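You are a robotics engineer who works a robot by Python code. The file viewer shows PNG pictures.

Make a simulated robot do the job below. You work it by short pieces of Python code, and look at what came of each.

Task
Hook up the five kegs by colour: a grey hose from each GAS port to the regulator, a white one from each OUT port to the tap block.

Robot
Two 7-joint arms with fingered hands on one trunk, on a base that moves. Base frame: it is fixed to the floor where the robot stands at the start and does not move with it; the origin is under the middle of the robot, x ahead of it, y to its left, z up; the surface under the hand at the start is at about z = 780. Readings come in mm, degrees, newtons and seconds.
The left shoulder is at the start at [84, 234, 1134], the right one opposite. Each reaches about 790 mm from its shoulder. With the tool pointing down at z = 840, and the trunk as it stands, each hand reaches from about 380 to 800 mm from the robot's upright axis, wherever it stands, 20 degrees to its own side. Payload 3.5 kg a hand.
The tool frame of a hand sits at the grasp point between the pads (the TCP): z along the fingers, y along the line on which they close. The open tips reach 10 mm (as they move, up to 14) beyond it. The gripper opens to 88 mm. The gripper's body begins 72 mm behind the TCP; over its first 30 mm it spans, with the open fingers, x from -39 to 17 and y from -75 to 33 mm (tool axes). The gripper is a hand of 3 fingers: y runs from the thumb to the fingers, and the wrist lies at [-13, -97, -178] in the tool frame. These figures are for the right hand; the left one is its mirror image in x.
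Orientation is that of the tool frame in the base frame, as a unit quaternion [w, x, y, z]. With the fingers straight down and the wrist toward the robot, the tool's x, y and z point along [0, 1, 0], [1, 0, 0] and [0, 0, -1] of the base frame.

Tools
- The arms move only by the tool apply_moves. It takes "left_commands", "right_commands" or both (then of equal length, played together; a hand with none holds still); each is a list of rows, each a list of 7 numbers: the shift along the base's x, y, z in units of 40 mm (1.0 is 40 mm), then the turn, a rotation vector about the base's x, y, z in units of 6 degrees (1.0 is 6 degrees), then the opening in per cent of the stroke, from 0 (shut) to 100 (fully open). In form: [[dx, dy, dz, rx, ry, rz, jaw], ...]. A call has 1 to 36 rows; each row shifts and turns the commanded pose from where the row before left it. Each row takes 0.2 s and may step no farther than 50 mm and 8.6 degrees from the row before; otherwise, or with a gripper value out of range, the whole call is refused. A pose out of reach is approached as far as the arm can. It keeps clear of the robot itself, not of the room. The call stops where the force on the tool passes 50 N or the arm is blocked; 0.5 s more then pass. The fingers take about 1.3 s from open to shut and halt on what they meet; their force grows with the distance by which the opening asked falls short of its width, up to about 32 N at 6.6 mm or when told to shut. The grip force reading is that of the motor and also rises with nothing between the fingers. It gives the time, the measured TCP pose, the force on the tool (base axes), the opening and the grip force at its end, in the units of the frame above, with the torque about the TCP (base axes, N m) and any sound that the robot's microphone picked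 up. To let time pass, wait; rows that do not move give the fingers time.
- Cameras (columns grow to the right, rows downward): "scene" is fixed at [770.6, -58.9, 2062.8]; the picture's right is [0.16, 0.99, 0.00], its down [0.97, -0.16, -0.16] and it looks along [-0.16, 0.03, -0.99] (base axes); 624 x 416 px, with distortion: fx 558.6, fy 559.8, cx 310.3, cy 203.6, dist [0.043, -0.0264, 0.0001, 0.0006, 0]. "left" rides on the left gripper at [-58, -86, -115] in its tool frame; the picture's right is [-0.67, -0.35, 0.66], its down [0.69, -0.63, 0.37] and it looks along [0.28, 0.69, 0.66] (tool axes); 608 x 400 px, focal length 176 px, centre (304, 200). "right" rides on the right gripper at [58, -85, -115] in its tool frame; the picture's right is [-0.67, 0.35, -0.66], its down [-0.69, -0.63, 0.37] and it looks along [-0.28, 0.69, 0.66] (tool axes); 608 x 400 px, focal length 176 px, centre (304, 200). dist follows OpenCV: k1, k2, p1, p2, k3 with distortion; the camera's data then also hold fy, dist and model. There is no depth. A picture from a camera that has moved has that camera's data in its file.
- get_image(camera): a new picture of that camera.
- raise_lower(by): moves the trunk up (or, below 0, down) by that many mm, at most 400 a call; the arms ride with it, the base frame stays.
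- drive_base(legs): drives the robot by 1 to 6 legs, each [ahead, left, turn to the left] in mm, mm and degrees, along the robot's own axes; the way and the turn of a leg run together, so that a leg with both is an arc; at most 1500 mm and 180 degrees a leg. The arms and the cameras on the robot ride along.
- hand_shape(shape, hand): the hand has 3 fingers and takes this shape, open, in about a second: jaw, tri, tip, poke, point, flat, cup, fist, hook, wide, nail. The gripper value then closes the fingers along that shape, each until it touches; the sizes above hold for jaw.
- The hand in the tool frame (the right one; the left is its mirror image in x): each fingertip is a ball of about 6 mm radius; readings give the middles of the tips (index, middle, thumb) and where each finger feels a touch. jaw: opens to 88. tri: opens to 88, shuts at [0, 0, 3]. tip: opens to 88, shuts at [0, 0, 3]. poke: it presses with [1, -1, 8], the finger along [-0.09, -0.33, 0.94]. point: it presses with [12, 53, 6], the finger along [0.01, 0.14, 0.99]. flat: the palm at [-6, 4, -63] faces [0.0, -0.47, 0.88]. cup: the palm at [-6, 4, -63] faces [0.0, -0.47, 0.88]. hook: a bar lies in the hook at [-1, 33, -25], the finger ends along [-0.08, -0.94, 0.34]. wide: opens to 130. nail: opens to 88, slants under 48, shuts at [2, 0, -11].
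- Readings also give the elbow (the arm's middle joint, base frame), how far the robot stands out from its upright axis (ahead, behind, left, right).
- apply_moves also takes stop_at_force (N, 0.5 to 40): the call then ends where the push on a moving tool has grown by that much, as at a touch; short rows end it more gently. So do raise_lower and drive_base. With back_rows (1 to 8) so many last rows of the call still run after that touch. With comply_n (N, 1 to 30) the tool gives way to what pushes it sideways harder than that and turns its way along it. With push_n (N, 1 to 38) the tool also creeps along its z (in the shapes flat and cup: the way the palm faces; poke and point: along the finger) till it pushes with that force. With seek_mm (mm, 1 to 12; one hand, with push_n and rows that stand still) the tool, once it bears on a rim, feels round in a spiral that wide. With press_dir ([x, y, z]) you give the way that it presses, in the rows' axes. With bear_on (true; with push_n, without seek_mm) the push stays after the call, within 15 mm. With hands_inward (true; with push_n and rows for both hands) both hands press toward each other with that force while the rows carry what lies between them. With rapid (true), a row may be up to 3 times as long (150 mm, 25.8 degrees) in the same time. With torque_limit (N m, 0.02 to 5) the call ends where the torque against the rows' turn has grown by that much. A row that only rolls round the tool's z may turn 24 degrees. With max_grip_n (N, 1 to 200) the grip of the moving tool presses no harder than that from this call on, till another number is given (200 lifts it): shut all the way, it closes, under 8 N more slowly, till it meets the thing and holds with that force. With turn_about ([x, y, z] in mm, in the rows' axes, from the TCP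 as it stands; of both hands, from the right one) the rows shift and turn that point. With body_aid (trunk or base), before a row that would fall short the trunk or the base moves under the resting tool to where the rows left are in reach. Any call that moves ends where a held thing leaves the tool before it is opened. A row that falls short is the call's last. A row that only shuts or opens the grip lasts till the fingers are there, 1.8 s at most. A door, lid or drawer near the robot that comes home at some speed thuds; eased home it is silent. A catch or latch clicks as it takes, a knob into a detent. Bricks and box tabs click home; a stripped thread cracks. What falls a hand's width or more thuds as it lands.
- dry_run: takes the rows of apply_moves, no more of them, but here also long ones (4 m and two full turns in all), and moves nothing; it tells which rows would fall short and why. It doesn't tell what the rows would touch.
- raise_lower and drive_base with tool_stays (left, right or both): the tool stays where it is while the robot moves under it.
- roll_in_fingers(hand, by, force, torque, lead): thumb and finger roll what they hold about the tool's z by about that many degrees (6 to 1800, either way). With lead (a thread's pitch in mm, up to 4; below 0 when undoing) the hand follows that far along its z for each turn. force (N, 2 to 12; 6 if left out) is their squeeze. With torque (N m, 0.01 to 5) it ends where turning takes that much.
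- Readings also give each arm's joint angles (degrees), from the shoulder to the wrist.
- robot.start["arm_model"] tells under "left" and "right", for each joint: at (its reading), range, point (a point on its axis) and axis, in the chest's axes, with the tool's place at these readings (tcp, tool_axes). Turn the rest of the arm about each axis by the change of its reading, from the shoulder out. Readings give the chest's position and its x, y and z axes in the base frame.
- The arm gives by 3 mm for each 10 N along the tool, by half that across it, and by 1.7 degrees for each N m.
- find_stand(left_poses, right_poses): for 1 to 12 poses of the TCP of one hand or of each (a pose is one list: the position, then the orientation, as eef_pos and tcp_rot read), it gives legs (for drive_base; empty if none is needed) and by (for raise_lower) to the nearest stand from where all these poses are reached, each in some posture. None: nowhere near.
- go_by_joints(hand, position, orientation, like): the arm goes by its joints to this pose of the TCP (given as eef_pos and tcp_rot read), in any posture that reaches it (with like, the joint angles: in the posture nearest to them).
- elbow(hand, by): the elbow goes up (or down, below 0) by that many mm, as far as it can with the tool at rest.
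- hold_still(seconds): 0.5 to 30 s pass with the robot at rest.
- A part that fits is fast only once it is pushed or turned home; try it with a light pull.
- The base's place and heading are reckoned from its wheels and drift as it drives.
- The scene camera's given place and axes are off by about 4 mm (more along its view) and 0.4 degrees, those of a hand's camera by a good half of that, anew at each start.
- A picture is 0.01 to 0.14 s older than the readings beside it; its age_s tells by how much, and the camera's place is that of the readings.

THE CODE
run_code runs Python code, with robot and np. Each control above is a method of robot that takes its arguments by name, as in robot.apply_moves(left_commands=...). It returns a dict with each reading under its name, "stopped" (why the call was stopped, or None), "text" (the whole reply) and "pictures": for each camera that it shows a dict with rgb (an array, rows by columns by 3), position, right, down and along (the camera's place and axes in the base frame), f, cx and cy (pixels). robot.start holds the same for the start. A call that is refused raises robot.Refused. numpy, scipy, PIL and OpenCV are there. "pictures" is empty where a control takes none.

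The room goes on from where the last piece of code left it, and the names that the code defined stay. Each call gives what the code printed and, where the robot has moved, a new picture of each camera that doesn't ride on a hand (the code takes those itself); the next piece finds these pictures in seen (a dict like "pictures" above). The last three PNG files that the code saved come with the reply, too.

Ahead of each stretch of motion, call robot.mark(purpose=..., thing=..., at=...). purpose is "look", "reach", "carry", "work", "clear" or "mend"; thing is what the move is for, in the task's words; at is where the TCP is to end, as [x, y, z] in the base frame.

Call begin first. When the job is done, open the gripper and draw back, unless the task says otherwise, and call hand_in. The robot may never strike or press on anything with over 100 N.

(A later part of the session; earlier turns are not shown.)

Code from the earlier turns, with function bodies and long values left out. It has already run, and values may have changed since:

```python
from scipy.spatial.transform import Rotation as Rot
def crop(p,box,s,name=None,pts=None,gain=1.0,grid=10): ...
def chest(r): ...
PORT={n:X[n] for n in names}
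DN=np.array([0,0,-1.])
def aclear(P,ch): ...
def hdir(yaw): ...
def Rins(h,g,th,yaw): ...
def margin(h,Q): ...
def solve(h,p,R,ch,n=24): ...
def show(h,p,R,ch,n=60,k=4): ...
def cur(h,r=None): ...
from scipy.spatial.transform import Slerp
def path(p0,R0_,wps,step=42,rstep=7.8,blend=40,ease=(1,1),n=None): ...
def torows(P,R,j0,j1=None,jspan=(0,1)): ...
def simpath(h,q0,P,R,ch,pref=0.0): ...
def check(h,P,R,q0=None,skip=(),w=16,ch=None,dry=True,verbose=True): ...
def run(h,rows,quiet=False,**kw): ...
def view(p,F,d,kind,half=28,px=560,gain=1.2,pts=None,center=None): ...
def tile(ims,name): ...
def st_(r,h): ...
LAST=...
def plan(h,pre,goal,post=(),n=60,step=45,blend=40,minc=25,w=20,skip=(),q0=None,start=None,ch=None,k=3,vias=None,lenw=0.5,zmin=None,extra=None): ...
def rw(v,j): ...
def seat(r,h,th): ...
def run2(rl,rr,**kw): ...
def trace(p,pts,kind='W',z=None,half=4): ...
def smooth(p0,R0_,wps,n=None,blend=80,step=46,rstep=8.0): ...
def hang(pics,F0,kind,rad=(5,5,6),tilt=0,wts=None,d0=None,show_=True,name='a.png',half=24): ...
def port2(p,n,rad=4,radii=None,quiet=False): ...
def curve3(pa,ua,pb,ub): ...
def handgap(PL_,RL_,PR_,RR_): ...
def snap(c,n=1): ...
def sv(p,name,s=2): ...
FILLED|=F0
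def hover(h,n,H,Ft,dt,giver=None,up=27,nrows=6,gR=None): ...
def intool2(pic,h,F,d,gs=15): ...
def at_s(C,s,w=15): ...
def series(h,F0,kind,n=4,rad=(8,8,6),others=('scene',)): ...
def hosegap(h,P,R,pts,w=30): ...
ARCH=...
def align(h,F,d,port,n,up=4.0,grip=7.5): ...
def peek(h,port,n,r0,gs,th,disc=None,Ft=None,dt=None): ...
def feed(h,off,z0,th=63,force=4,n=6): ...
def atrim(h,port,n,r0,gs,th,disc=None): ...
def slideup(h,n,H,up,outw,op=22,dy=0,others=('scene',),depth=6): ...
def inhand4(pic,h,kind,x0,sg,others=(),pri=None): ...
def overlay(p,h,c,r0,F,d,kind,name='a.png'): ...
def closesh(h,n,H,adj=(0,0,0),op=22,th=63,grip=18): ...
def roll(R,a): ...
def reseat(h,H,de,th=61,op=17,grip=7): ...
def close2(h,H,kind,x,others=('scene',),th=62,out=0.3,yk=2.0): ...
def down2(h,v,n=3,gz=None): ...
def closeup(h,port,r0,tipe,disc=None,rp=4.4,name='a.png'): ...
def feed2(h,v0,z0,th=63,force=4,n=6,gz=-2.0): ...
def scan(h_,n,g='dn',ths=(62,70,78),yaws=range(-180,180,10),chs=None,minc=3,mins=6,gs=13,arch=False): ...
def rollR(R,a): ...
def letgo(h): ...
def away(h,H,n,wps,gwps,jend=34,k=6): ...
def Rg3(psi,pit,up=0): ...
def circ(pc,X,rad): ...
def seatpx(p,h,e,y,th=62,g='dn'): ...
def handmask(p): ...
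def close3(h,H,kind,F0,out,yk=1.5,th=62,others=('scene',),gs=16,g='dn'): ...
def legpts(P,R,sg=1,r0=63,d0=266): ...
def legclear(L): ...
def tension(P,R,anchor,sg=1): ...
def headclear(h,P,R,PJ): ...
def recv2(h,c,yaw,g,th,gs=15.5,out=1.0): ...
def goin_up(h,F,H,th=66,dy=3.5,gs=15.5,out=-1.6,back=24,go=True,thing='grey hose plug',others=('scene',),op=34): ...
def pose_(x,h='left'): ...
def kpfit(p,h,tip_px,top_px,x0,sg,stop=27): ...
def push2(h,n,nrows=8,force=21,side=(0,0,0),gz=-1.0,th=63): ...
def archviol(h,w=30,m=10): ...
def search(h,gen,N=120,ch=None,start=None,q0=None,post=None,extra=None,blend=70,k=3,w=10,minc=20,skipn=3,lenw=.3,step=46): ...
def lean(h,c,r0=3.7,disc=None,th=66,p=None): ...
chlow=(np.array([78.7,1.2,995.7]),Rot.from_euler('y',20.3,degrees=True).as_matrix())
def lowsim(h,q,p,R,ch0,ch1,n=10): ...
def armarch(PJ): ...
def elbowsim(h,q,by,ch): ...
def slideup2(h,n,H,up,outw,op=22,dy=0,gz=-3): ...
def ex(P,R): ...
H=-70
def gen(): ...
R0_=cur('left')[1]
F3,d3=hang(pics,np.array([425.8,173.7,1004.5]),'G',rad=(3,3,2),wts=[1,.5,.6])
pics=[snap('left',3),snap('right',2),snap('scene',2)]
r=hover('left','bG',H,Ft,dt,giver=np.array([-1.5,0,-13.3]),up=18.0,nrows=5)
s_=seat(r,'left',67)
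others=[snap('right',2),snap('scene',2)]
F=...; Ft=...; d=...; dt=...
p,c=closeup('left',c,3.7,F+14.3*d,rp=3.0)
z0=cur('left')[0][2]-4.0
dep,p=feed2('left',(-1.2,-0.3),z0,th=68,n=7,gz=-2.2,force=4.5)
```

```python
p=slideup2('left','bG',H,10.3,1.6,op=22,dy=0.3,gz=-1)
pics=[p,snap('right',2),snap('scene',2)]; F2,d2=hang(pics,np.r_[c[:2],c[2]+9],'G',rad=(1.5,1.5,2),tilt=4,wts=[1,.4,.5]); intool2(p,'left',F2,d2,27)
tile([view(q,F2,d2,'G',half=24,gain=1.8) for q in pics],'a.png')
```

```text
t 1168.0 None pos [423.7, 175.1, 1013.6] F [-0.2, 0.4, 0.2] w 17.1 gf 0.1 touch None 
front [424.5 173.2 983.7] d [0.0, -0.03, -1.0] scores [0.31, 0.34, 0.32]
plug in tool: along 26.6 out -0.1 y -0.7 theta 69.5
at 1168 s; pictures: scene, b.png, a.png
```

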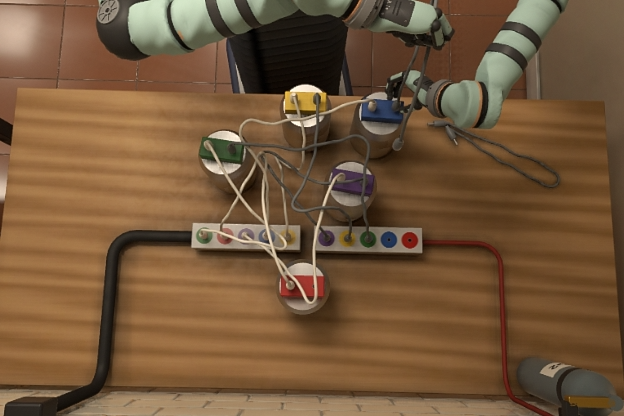

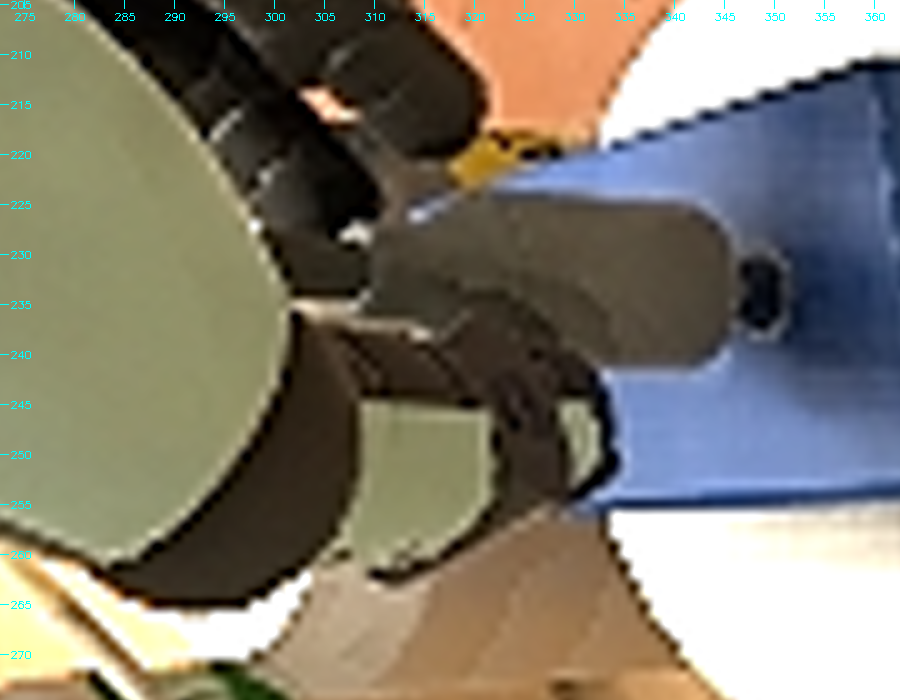

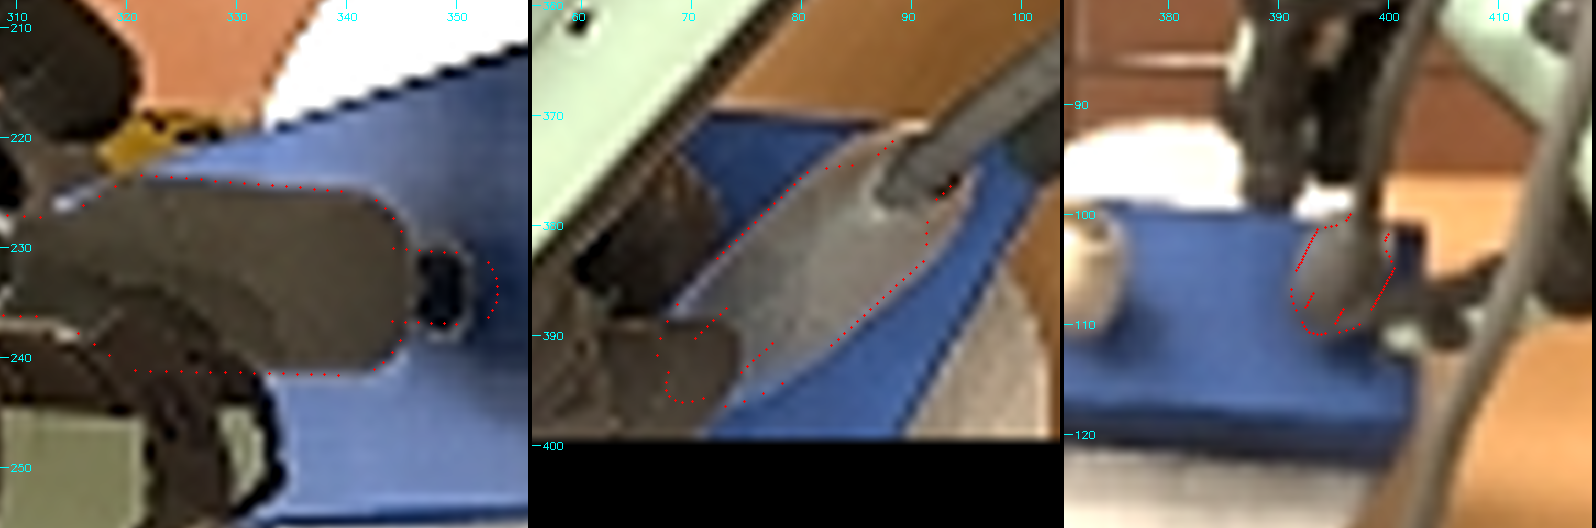

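```python
ok=closesh('left','bG',H,(-1.3,-1.0,0.0),op=22,th=68); print(ok,LAST['left_fingertips'])
if ok: r=push2('left','bG',9,21,(0,0,0),gz=-0.9)
```

```text
t 1169.9 None pos [423.6, 176.5, 1013.5] F [0.4, 0.9, 1.0] w 5.3 gf 14.3 touch [[-4.2, 5.3, 4.6], [5.7, 5.9, 2.8], [-0.2, -4.5, 3.9]] 
t 1169.9 gf 14.3 w 5.3 centre [-3.7  0.9] ridges -5.6 2.0 tips y [ 8.1  8.8 -8.1]
TCP over port 39.6
False [[-6.0, 8.1, 3.1], [9.3, 8.8, 2.7], [0.4, -8.1, 1.7]]
at 1170 s; pictures: scene, b.png
```

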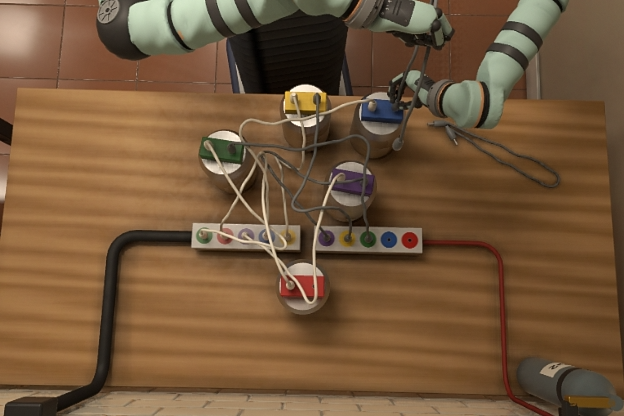

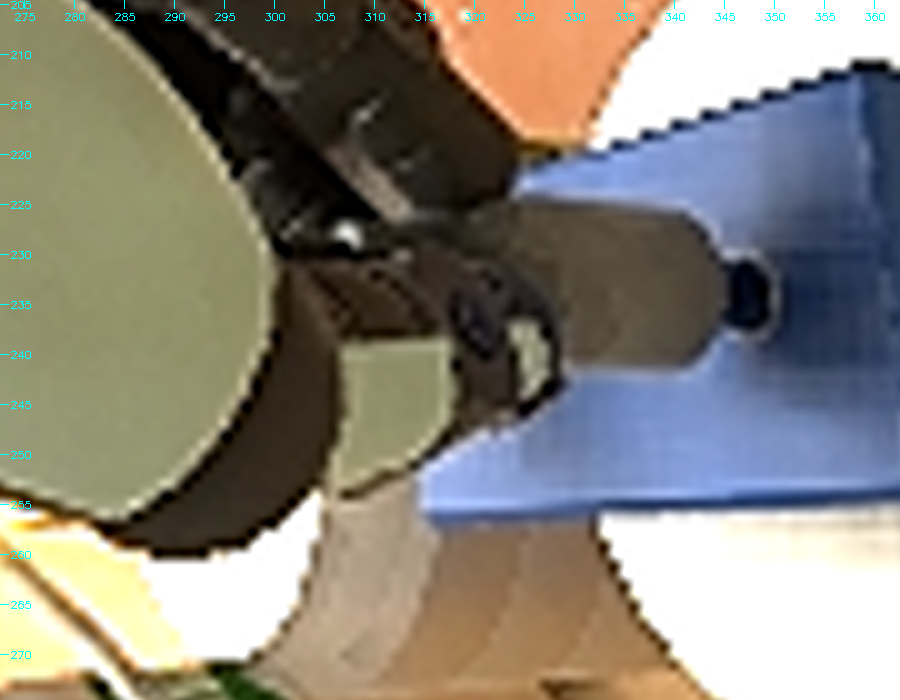

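```python
r=push2('left','bG',9,21,(0.3,0,0),gz=-0.9)
```

```text
t 1172.2 stopped in row 9 (left hand): the force on the tool changed by as much as was asked; the commanded pose now lies on the row's line, as far along as the tool got pos [424.3, 176.5, 1003.1] F [-1.0, 1.4, 4.2] w 5.3 gf 18.0 touch [[-3.5, 6.7, 5.7], [5.7, 6.5, 5.6], [-0.6, -4.6, 3.7]] snap
went 10.4 TCP over port 29.2 [[-4.5, 8.3, 2.7], [9.3, 8.8, 2.7], [0.4, -8.8, 2.1]]
at 1173 s; pictures: scene, b.png
```

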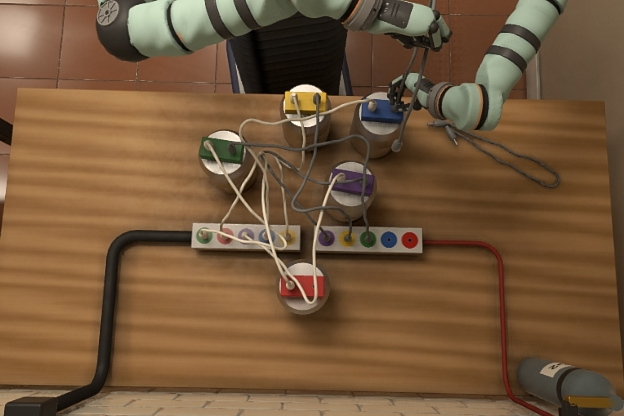

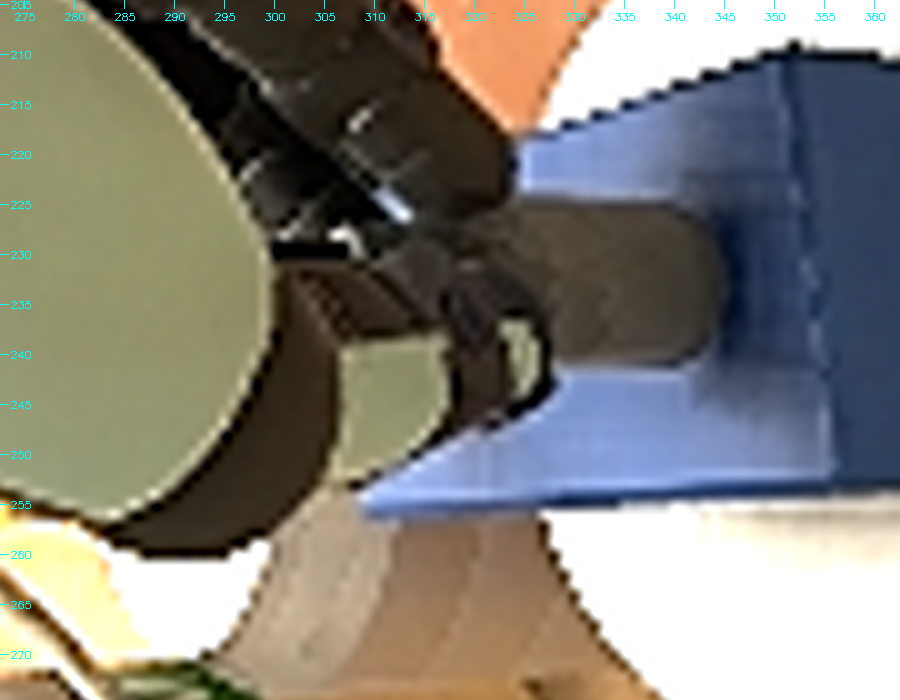

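```python
import inspect
print({k:v for k,v in LAST.items() if k not in('text','pictures')})
print(FILLED, {k:np.round(v,1).tolist() for k,v in PORT.items()})
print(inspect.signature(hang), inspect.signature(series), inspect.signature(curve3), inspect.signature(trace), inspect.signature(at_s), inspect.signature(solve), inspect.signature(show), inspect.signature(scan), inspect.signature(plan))
ps=snap('scene',2); sv(ps,'a.png',2); pl=snap('left',2); sv(pl,'b.png',2); pr=snap('right',2); sv(pr,'c.png',2)
```

```text
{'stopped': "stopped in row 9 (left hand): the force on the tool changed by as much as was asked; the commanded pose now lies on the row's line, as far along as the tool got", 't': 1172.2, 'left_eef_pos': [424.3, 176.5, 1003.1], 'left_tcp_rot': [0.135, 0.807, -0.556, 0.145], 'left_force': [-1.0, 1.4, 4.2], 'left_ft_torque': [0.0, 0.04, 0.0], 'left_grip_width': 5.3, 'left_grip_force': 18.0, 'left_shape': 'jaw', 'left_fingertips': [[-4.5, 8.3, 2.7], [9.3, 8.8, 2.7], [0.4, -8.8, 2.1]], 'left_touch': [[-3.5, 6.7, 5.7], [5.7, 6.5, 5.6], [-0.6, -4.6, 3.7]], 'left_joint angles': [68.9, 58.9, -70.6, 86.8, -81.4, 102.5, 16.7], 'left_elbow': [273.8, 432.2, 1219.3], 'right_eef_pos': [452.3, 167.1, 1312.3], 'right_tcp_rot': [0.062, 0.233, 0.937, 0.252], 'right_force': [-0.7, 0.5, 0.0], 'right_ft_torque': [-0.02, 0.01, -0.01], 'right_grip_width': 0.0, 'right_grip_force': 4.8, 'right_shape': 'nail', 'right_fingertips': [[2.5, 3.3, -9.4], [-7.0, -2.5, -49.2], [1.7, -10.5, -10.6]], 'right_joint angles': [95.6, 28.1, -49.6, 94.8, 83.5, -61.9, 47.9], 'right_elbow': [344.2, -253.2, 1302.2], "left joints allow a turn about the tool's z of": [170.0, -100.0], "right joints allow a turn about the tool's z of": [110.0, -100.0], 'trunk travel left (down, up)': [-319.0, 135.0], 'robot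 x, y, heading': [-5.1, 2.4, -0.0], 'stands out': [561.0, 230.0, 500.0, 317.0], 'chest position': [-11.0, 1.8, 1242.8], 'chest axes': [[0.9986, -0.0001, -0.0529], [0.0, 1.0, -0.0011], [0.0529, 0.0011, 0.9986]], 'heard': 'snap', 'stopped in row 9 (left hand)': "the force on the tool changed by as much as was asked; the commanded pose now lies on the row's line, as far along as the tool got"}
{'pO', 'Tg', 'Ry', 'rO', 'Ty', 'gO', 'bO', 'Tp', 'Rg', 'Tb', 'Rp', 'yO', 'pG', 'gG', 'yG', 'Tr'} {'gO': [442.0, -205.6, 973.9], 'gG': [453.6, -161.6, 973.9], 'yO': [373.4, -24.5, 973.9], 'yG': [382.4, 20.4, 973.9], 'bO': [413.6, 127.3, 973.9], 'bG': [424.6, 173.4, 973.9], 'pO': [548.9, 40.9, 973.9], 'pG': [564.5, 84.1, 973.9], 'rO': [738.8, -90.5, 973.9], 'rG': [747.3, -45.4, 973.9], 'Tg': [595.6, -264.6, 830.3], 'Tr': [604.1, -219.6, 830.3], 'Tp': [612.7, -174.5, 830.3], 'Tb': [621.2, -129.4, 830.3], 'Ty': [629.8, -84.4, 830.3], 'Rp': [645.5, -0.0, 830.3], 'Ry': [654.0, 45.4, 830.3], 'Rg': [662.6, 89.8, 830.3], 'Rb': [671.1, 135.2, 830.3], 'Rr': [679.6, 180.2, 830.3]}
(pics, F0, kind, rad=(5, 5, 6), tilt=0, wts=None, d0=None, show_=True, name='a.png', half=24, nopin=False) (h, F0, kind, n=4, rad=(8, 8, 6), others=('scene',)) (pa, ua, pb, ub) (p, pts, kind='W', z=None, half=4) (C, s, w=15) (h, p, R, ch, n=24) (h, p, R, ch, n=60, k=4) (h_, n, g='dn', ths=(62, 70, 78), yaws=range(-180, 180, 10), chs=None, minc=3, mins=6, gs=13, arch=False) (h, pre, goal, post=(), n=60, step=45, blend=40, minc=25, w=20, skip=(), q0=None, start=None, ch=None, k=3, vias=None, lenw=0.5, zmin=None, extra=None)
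at 1174 s; pictures: a.png, b.png, c.png
```

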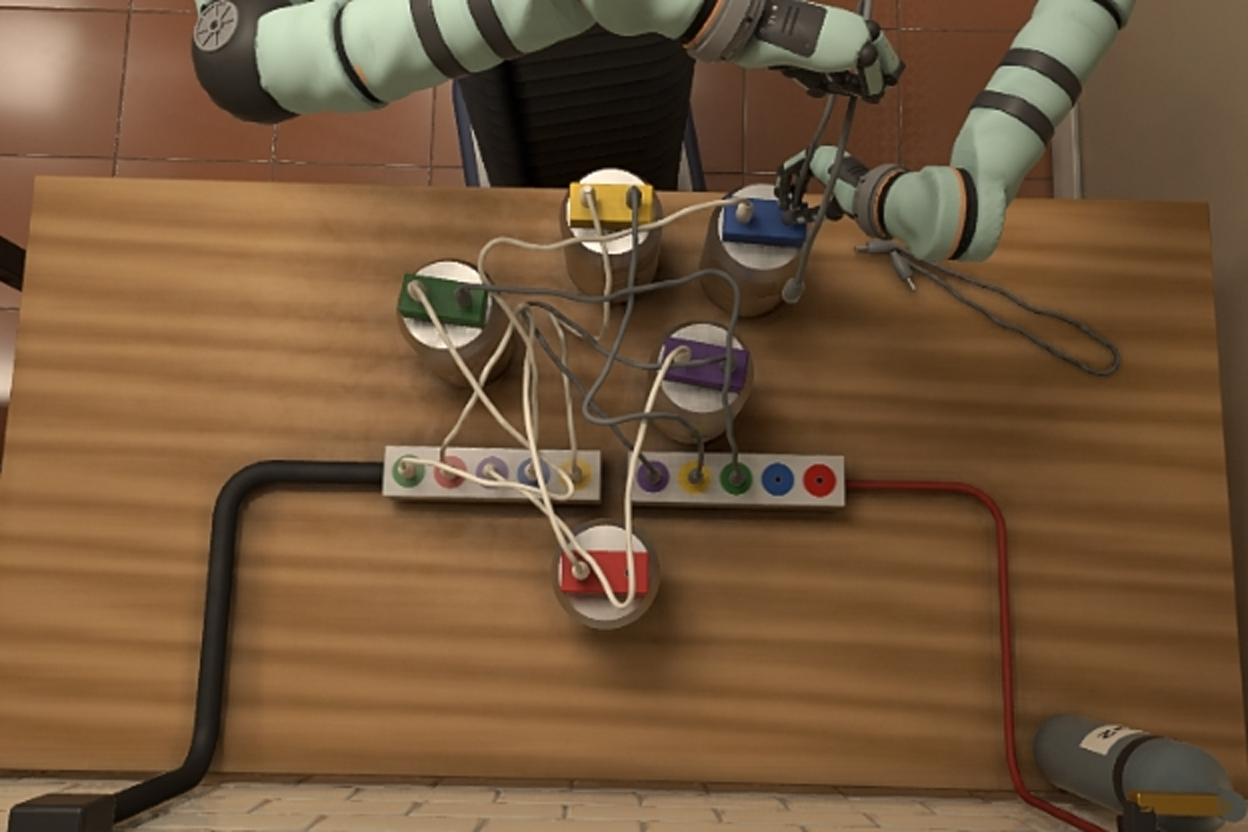

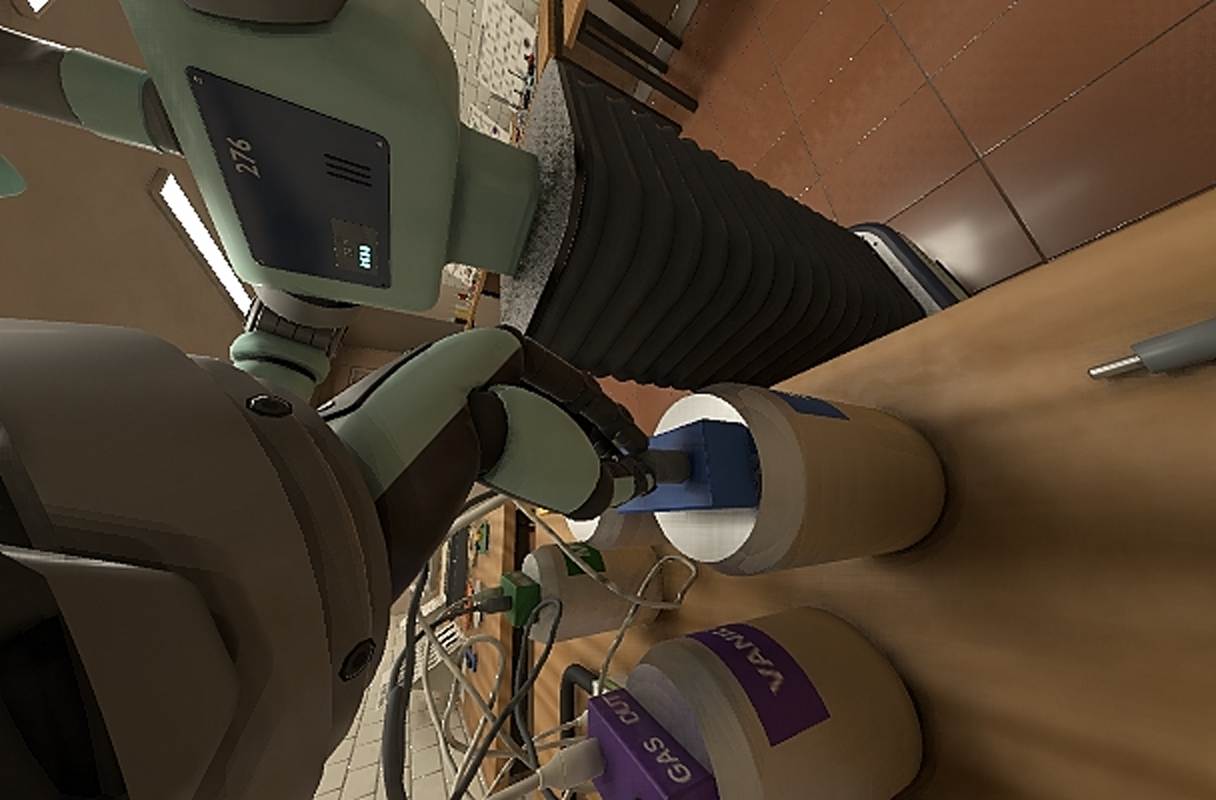

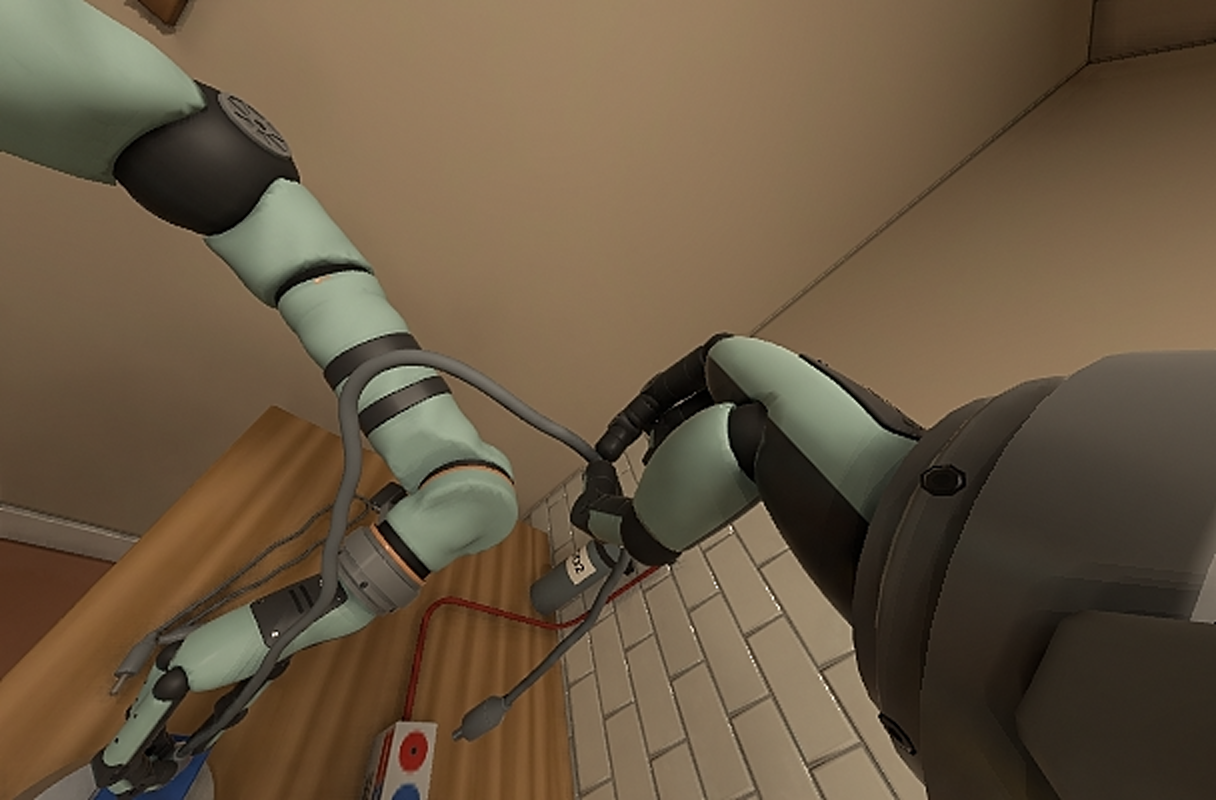

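```python
FILLED.add('bG')
robot.mark(purpose='clear',thing='grey hose plug in blue keg GAS port',at=[540.,280.,1230.])
letgo('left')
p=snap('left',3); crop(p,(273,205,363,275),10,'a.png',gain=2.0,grid=5)
ps=snap('scene',2); pr=snap('right',2)
pg,Rg_=cur('right')
F0=pg+100*hdir(-28)-[0,0,196]
F,d=hang([pr,ps],F0,'G',rad=(25,25,15),tilt=6,name='b.png')
print(F-pg,d)
print({k:np.round(v).astype(int).tolist() for k,v in ARCH.items() if k in('G1','G2','G5','W5')})
```

```text
t 1175.0 None pos [425.4, 175.8, 1003.3] F [-0.6, 0.1, -0.3] w 18.7 gf 0.1 touch None 
front [ 537.1  131.5 1114.3] d [0.02, 0.01, -1.0] scores [0.41, 0.3]
[  84.4  -35.2 -197.9] [ 0.  0. -1.]
{'W5': [[550, 40, 1000], [551, 39, 1007], [552, 38, 1013], [553, 38, 1020], [554, 37, 1027], [555, 36, 1034], [557, 35, 1040], [559, 33, 1046], [561, 31, 1050], [564, 28, 1054], [566, 26, 1058], [569, 23, 1063], [571, 21, 1067], [574, 18, 1071], [578, 16, 1073], [583, 13, 1075], [587, 10, 1078], [592, 8, 1080], [596, 5, 1082], [600, 2, 1085], [605, 0, 1086], [610, -2, 1086], [614, -4, 1087], [619, -6, 1088], [624, -9, 1089], [628, -11, 1090], [633, -13, 1090], [638, -15, 1089], [643, -17, 1088], [647, -19, 1088], [652, -21, 1087], [657, -23, 1087], [661, -25, 1086], [668, -27, 1085], [674, -29, 1085], [680, -30, 1084], [686, -32, 1083], [692, -34, 1083], [698, -35, 1082], [705, -37, 1082], [712, -38, 1081], [719, -39, 1080], [726, -40, 1080], [733, -41, 1079], [740, -42, 1078], [746, -44, 1077], [751, -46, 1074], [756, -48, 1071], [761, -51, 1069], [765, -53, 1066], [770, -55, 1063], [775, -58, 1060], [771, -60, 1056], [767, -62, 1051], [763, -64, 1047], [759, -66, 1042], [755, -68, 1038], [751, -70, 1033], [745, -74, 1029], [738, -79, 1025], [732, -84, 1021], [725, -89, 1017], [718, -94, 1013], [711, -99, 1008],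 [704, -104, 1004], [697, -108, 999], [690, -112, 993], [683, -116, 988], [676, -120, 982], [669, -124, 977], [663, -128, 971], [658, -132, 963], [654, -135, 953], [650, -139, 944], [646, -143, 935], [642, -146, 925], [638, -150, 916], [634, -153, 907], [630, -156, 900], [627, -159, 893], [624, -163, 886], [621, -166, 879], [617, -169, 872], [614, -172, 865]], 'G5': [[565, 84, 1000], [565, 83, 1008], [565, 81, 1016], [565, 80, 1024], [566, 79, 1032], [566, 78, 1040], [566, 76, 1048], [566, 72, 1052], [565, 67, 1055], [565, 63, 1058], [564, 58, 1061], [564, 53, 1064], [563, 48, 1066], [563, 42, 1067], [561, 34, 1064], [560, 27, 1062], [559, 19, 1059], [558, 12, 1056], [557, 5, 1054], [556, -2, 1051], [554, -4, 1049], [553, -6, 1046], [551, -8, 1044], [550, -10, 1042], [548, -11, 1039], [547, -13, 1037], [545, -15, 1034], [543, -16, 1031], [542, -17, 1028], [540, -18, 1025], [538, -19, 1022], [537, -21, 1018], [535, -22, 1015], [532, -24, 1011], [530, -25, 1006], [528, -27, 1002], [525, -29, 998], [523, -30, 994], [521, -32, 990], [518, -34, 986], [516, -35, 983], [513, -37, 980], [511, -39, 976], [508, -40, 973], [506, -42, 969], [503, -45, 967], [500, -47, 965], [497, -49, 963], [494, -52, 961], [491, -54, 959], [488, -57, 957], [486, -60, 957], [484, -63, 957], [481, -66, 957], [479, -70, 957], [477, -73, 957], [475, -76, 957], [473, -78, 957], [473, -79, 957], [472, -80, 957], [472, -81, 957], [472, -82, 957], [471, -82, 956], [470, -83, 956], [468, -83, 956], [466, -83, 956], [463, -83, 957], [461, -83, 957], [458, -83, 957], [456, -83, 957], [458, -84, 958], [461, -84, 959], [463, -85, 961], [465, -85, 962], [468, -86, 963], [470, -87, 965], [473, -86, 967], [476, -85, 969], [478, -84, 971], [481, -83, 973], [484, -82, 975], [486, -82, 977], [489, -81, 980], [493, -79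, 982], [496, -78, 984], [500, -77, 987], [503, -76, 989], [506, -75, 992], [510, -73, 994], [515, -71, 994], [520, -69, 994], [525, -67, 994], [530, -65, 994], [534, -62, 994], [539, -60, 994], [545, -57, 992], [551, -54, 989], [557, -51, 987], [564, -48, 984], [570, -45, 982], [576, -42, 979], [582, -39, 975], [587, -36, 970], [593, -33, 966], [599, -30, 961], [605, -27, 956], [610, -24, 951], [616, -21, 946], [619, -19, 938], [622, -17, 930], [626, -14, 922], [629, -12, 914], [633, -9, 906], [636, -7, 898]], 'G2': [[384, 22, 1005], [386, 22, 1016], [388, 22, 1026], [390, 21, 1037], [392, 21, 1047], [397, 20, 1056], [404, 20, 1064], [410, 19, 1071], [417, 18, 1079], [426, 17, 1085], [437, 16, 1088], [448, 14, 1091], [459, 13, 1095], [470, 11, 1097], [480, 9, 1096], [490, 7, 1095], [500, 5, 1095], [510, 3, 1094], [521, -3, 1091], [532, -9, 1087], [542, -15, 1084], [553, -21, 1081], [563, -28, 1082], [573, -36, 1085], [583, -43, 1088], [593, -51, 1091], [600, -54, 1094], [604, -51, 1098], [608, -49, 1102], [612, -47, 1106], [615, -43, 1108], [616, -35, 1105], [618, -26, 1103], [619, -18, 1100], [620, -10, 1097], [620, -5, 1091], [620, 0, 1085], [621, 6, 1079], [621, 11, 1073], [622, 17, 1059], [623, 24, 1042], [625, 31, 1025], [626, 38, 1008], [629, 41, 991], [633, 42, 972], [638, 43, 953], [642, 44, 934], [646, 45, 917], [648, 45, 904], [650, 45, 891], [652, 45, 879], [654, 45, 866]], 'G1': [[454, -162, 1009], [456, -159, 1020], [458, -156, 1031], [460, -153, 1042], [462, -151, 1052], [466, -141, 1062], [472, -129, 1072], [477, -117, 1081], [482, -105, 1091], [487, -92, 1096], [490, -78, 1098], [494, -64, 1099], [498, -50, 1101], [500, -37, 1102], [501, -26, 1100], [502, -15, 1099], [502, -4, 1098], [503, 7, 1097], [502, 19, 1093], [501, 31, 1090], [500, 43, 1087], [499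, 55, 1084], [500, 63, 1082], [502, 70, 1082], [504, 77, 1081], [505, 83, 1080], [510, 86, 1079], [517, 86, 1078], [523, 87, 1078], [530, 87, 1077], [537, 86, 1074], [543, 85, 1070], [550, 83, 1066], [557, 81, 1062], [564, 80, 1058], [569, 78, 1055], [575, 77, 1051], [580, 76, 1047], [586, 74, 1043], [591, 74, 1036], [597, 73, 1029], [603, 73, 1022], [608, 72, 1015], [613, 73, 1007], [618, 74, 999], [623, 75, 991], [627, 75, 983], [633, 77, 973], [638, 78, 961], [643, 79, 949], [649, 81, 937], [653, 82, 925], [656, 84, 910], [658, 86, 895], [660, 88, 881], [662, 90, 866]]}
at 1175 s; pictures: scene, a.png, b.png
```

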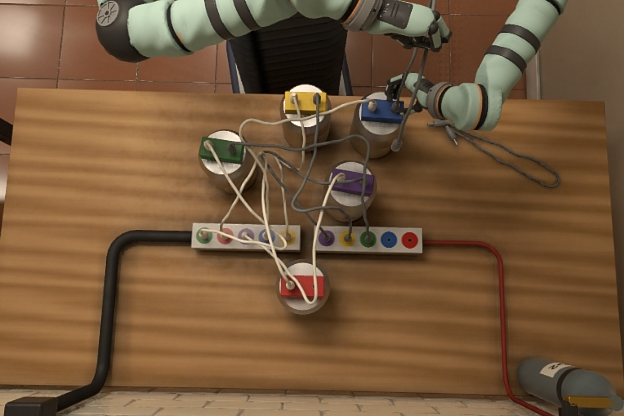

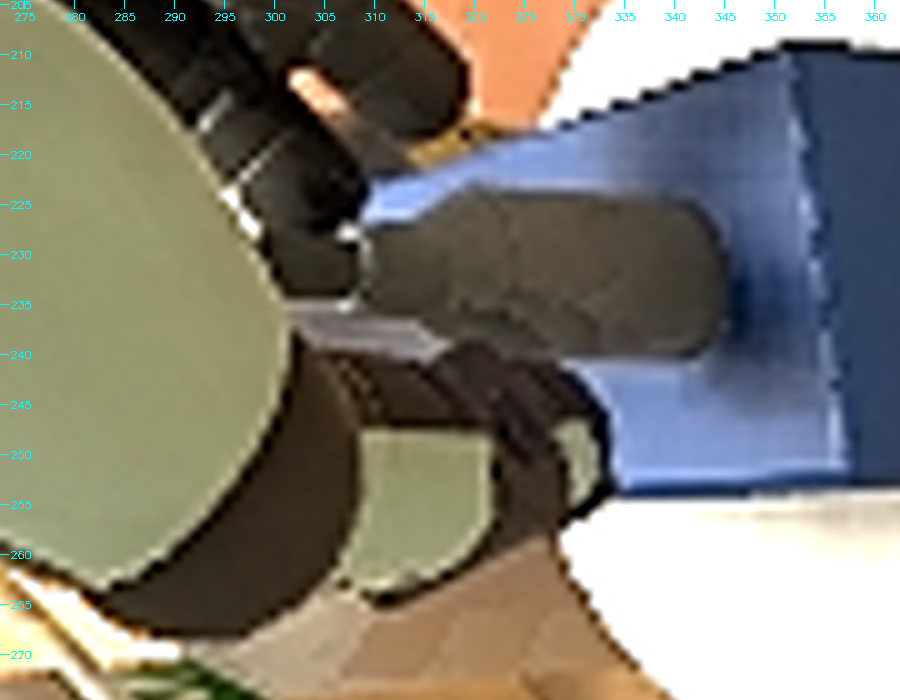

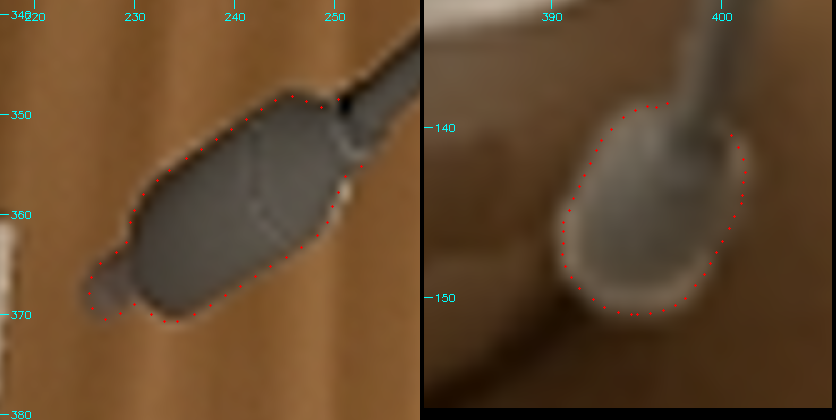

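```python
qR=np.array(LAST['right_joint angles']); pg,Rg_=cur('right'); chH=chest(LAST)
off=F-pg
res=[]
for psi in (50,62,74):
  for pit in (5,15,25):
    for up in (0,12):
        Rn=Rg3(psi,pit,up); o=Rot.from_euler('z',psi-62,degrees=True).apply(off)
        gend=np.array([668,140,878])-o; gmid=gend+[0,0,125]
        P,R=smooth(pg,Rg_,[(gmid,Rn)]); Q,e,PJ=simpath('right',qR,P,R,chH)
        q1=elbowsim('right',Q[-1],65,chH); q2,e2,m2=lowsim('right',q1,gmid,Rn,chH,chlow)
        gfin=PORT['Rb']+[-43,13,225]
        P2,R2=path(gmid,Rn,[(gend,Rn),(gfin,Rn)],step=30); Q2,e3,PJ2=simpath('right',q2,P2,R2,chlow)
        print(psi,pit,up,gend.round(),'e %.0f %.0f %.0f'%(e.max(),e2,e3.max()),'m %.0f %.0f %.0f'%(margin('right',Q).min(),m2,margin('right',Q2).min()),'aclear %.0f arch %.0f hand %.0f'%(aclear(PJ2,chlow).min(),armarch(PJ2).min(),10-archviol('right',0)(P2,R2)),Q2[-1].round().astype(int).tolist(),PJ2[-1,3].round())
```

```text
50 5 0 [ 593.  192. 1076.] e 8 70 61 m 2 9 9 aclear -26 arch -28 hand 64 [119, -9, 17, 49, 53, -120, 31] [ 391.  -65. 1030.]
50 5 12 [ 593.  192. 1076.] e 35 93 45 m 3 0 2 aclear 17 arch 26 hand 64 [140, 24, -93, 45, 152, -68, 21] [ 396. -168. 1154.]
50 15 0 [ 593.  192. 1076.] e 0 0 0 m 29 11 17 aclear 36 arch 41 hand 53 [143, 32, -95, 66, 126, -48, 30] [ 390. -205. 1174.]
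50 15 12 [ 593.  192. 1076.] e 0 3 63 m 28 0 2 aclear 11 arch -3 hand 58 [138, 5, -88, 4, 162, -82, 9] [ 377.  -77. 1112.]
50 25 0 [ 593.  192. 1076.] e 0 0 0 m 35 25 26 aclear 56 arch 7 hand 30 [131, 37, -78, 77, 96, -47, 45] [ 415. -242. 1129.]
50 25 12 [ 593.  192. 1076.] e 0 0 0 m 34 25 26 aclear 58 arch 10 hand 40 [131, 38, -81, 75, 107, -40, 42] [ 415. -249. 1129.]
62 5 0 [ 584.  175. 1076.] e 1 39 30 m 9 0 2 aclear 8 arch -42 hand 63 [121, 8, -22, 42, 94, -104, 23] [ 415. -124. 1066.]
62 5 12 [ 584.  175. 1076.] e 89 130 53 m 2 0 2 aclear -3 arch -34 hand 64 [126, -4, 33, 28, 56, -115, 16] [ 393.  -83. 1075.]
62 15 0 [ 584.  175. 1076.] e 0 0 0 m 32 10 12 aclear 48 arch 29 hand 52 [138, 31, -89, 60, 139, -52, 8] [ 402. -206. 1154.]
62 15 12 [ 584.  175. 1076.] e 0 8 51 m 29 0 2 aclear 18 arch -11 hand 53 [136, 6, -78, 4, 162, -87, -2] [ 383.  -85. 1109.]
62 25 0 [ 584.  175. 1076.] e 0 0 0 m 37 26 27 aclear 47 arch 6 hand 29 [129, 36, -77, 71, 117, -43, 16] [ 419. -244. 1120.]
62 25 12 [ 584.  175. 1076.] e 0 0 0 m 35 17 18 aclear 50 arch 10 hand 31 [130, 36, -82, 67, 136, -42, 9] [ 418. -242. 1123.]
74 5 0 [ 578.  157. 1076.] e 4 44 39 m 9 10 21 aclear 14 arch -35 hand 59 [127, 8, -23, 28, 103, -102, 4] [ 405. -114. 1090.]
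74 5 12 [ 578.  157. 1076.] e 48 81 72 m 5 3 2 aclear 21 arch -14 hand 60 [132, 19, -75, 33, 158, -89, 1] [ 411. -154. 1114.]
74 15 0 [ 578.  157. 1076.] e 0 0 0 m 32 0 3 aclear 49 arch 11 hand 54 [134, 28, -82, 50, 150, -63, -9] [ 412. -193. 1132.]
74 15 12 [ 578.  157. 1076.] e 3 19 14 m 9 0 21 aclear -6 arch -47 hand 53 [122, 16, -39, 35, 125, -89, 5] [ 423. -154. 1074.]
74 25 0 [ 578.  157. 1076.] e 0 0 0 m 36 11 13 aclear 37 arch 6 hand 31 [128, 34, -77, 62, 143, -49, -12] [ 421. -232. 1113.]
74 25 12 [ 578.  157. 1076.] e 0 0 0 m 33 0 3 aclear 25 arch 5 hand 23 [127, 31, -76, 54, 154, -56, -11] [ 425. -219. 1104.]
at 1175 s; pictures: none, as the robot has not moved
```

```python
Rn=Rg3(52,19,0); o=Rot.from_euler('z',-10,degrees=True).apply(off)
gend=np.array([668,143,878])-o; gmid=gend+[0,0,125]; print(gend,gmid)
PR,RR_=smooth(pg,Rg_,[(gmid,Rn)],step=30); Q,t=check('right',PR,RR_,w=0)
for by in (50,65,80):
    q1=elbowsim('right',Q[-1],by,chH); q2,e2,m2=lowsim('right',q1,gmid,Rn,chH,chlow)
    gfin=PORT['Rb']+[-50,25,225]
    P2,R2=path(gmid,Rn,[(gend,Rn),(gfin,Rn)],step=30); Q2,e3,PJ2=simpath('right',q2,P2,R2,chlow)
    print(by,'e %.0f %.0f'%(e2,e3.max()),'m %.0f %.0f'%(m2,margin('right',Q2).min()),'aclear %.0f arch %.0f hand %.0f'%(aclear(PJ2,chlow).min(),armarch(PJ2).min(),10-archviol('right',0)(P2,R2)),Q2[-1].round().astype(int).tolist(),PJ2[-1,3].round())
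# left
pl,Rl=cur('left'); back=-hdir(-70)
Rs=Rins('left','up',66,-140); ps_=np.array([540,350,1215.])
PL,RL=smooth(pl,Rl,[(pl+45*back+[0,0,8],Rl),(pl+130*back+[25,0,60],Slerp([0,1],Rot.from_matrix([Rl,Rs]))(.12).as_matrix()),(ps_,Rs)],blend=45,step=42)
QL,t=check('left',PL,RL,w=30)
print(hosegap('left',PL,RL,[PORT['bG']+[0,0,25],PORT['bG']+[0,0,90],[415,172,1150],[400,195,1280]],w=30))
# after lowering
ql,el,ml=lowsim('left',QL[-1],ps_-[0,0,230],Rs,chlow,chlow); print(ql.round(),el,ml)
Hn=-150; gp_,Rp_=recv2('left',np.array([668,143,878]),Hn,'up',66,gs=15.5,out=-1.6); pre=gp_-42*hdir(Hn)-42*Rp_[:,1]+[0,0,15]
P3,R3=smooth(ps_-[0,0,230],Rs,[(pre,Rp_)]); P4,R4=path(pre,Rp_,[(gp_,Rp_),(gp_+[3,-8,-32],Rp_)],step=15)
check('left',np.r_[P3,P4[1:]],np.r_[R3,R4[1:]],q0=ql,ch=chlow,dry=False,w=30); print(pre, 10-archviol('left')(P4,R4))
n=max(len(PL),len(PR)+7); padP=lambda P,n,pre=0:np.concatenate([np.repeat(P[:1],pre,0),P,np.repeat(P[-1:],n-len(P)-pre,0)])
print(handgap(padP(PL,n),padP(RL,n),padP(PR,n,7),padP(RR_,n,7)).round())
print(tension(PR,RR_,PORT['bG']+[0,0,35],sg=-1).round())
```

```text
[ 591.   192.3 1075.9] [ 591.   192.3 1200.9]
rows 14 hand clear (196.3, 'plugpG', [2.0, -16.0, -16.0]) at 14 | sim err 0 margin 32 arm clear 69@13 minJ6 56 end [ 96.   9. -55.  50.  87. -56.  23.] elbow [ 339. -156. 1275.]
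  dry: every row is in reach
50 e 0 0 m 22 23 aclear 48 arch 12 hand 46 [133, 32, -77, 70, 108, -54, 38] [ 413. -217. 1134.]
65 e 0 0 m 20 21 aclear 49 arch 26 hand 46 [138, 33, -87, 70, 114, -47, 34] [ 402. -215. 1156.]
80 e 0 0 m 17 18 aclear 50 arch 41 hand 46 [144, 33, -97, 70, 123, -40, 29] [ 388. -209. 1178.]
rows 24 hand clear (12.2, 'plugbG', [-2.0, -26.0, -16.0]) at 0 | sim err 0 margin 44 arm clear 145@0 minJ6 103 end [ 90.  68. -73.  46. -77. 111. 104.] elbow [ 262.  439. 1320.]
  dry: every row is in reach
[  3   4   9  11  21  39  63  88  97  96  97 102 110 115 123 132 144 156 169 178 185 190 192 194 194]
[ 97.  93. -61.  78. -73. 104. 120.] 6.374747463279745e-07 52.337815063505914
rows 21 hand clear (17.8, 'plugRg', [-5.0, 36.0, -17.0]) at 21 | sim err 0 margin 31 arm clear 82@20 minJ6 92 end [101.  49. -66.  50. -81.  92. 120.] elbow [ 421.  345. 1002.]
[683.  200.2 911.2] 23.396650199632877
[129. 129. 131. 133. 138. 147. 161. 180. 185. 174. 160. 145. 130. 117. 107. 103. 100. 102. 105. 105. 105. 105. 105. 106. 106.]
[317. 317. 314. 310. 304. 294. 284. 274. 267. 263. 261. 260. 260. 260. 260.]
at 1175 s; pictures: scene
```

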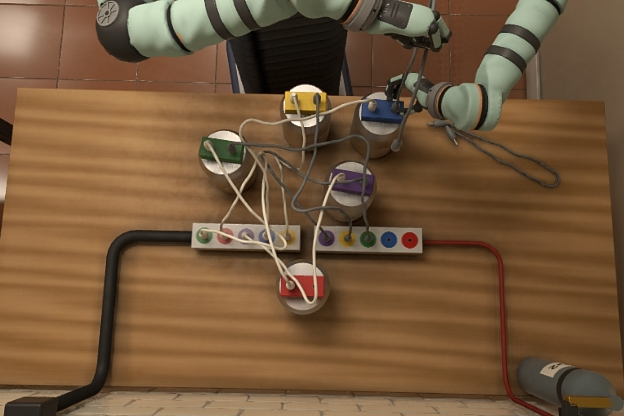

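```python
rl=torows(PL,RL,30,34); rr=[[0]*7]*7+torows(PR,RR_,0)
robot.mark(purpose='carry',thing='grey hose end from blue keg to the regulator',at=[float(v) for v in gmid])
r=run2(rl,rr); st_(r,'left'); st_(r,'right'); print(r['right_joint angles'],r['right_elbow'],r['right_fingertips'])
pr=snap('right',2); sv(pr,'c.png',2); pl_=snap('left',2); sv(pl_,'b.png',2)
```

```text
t 1180.2 None pos [538.9, 351.0, 1216.9] F [0.8, 0.7, 0.9] w 29.5 gf 0.1 touch None 
t 1180.2 None pos [590.7, 193.9, 1202.6] F [0.4, -0.2, 0.2] w 0.0 gf 5.1 touch None 
[95.9, 9.9, -54.7, 52.4, 85.5, -56.8, 25.5] [340.0, -160.0, 1274.1] [[2.9, 3.7, -9.5], [-7.0, -2.5, -49.2], [1.7, -10.5, -10.6]]
at 1182 s; pictures: scene, c.png, b.png
```

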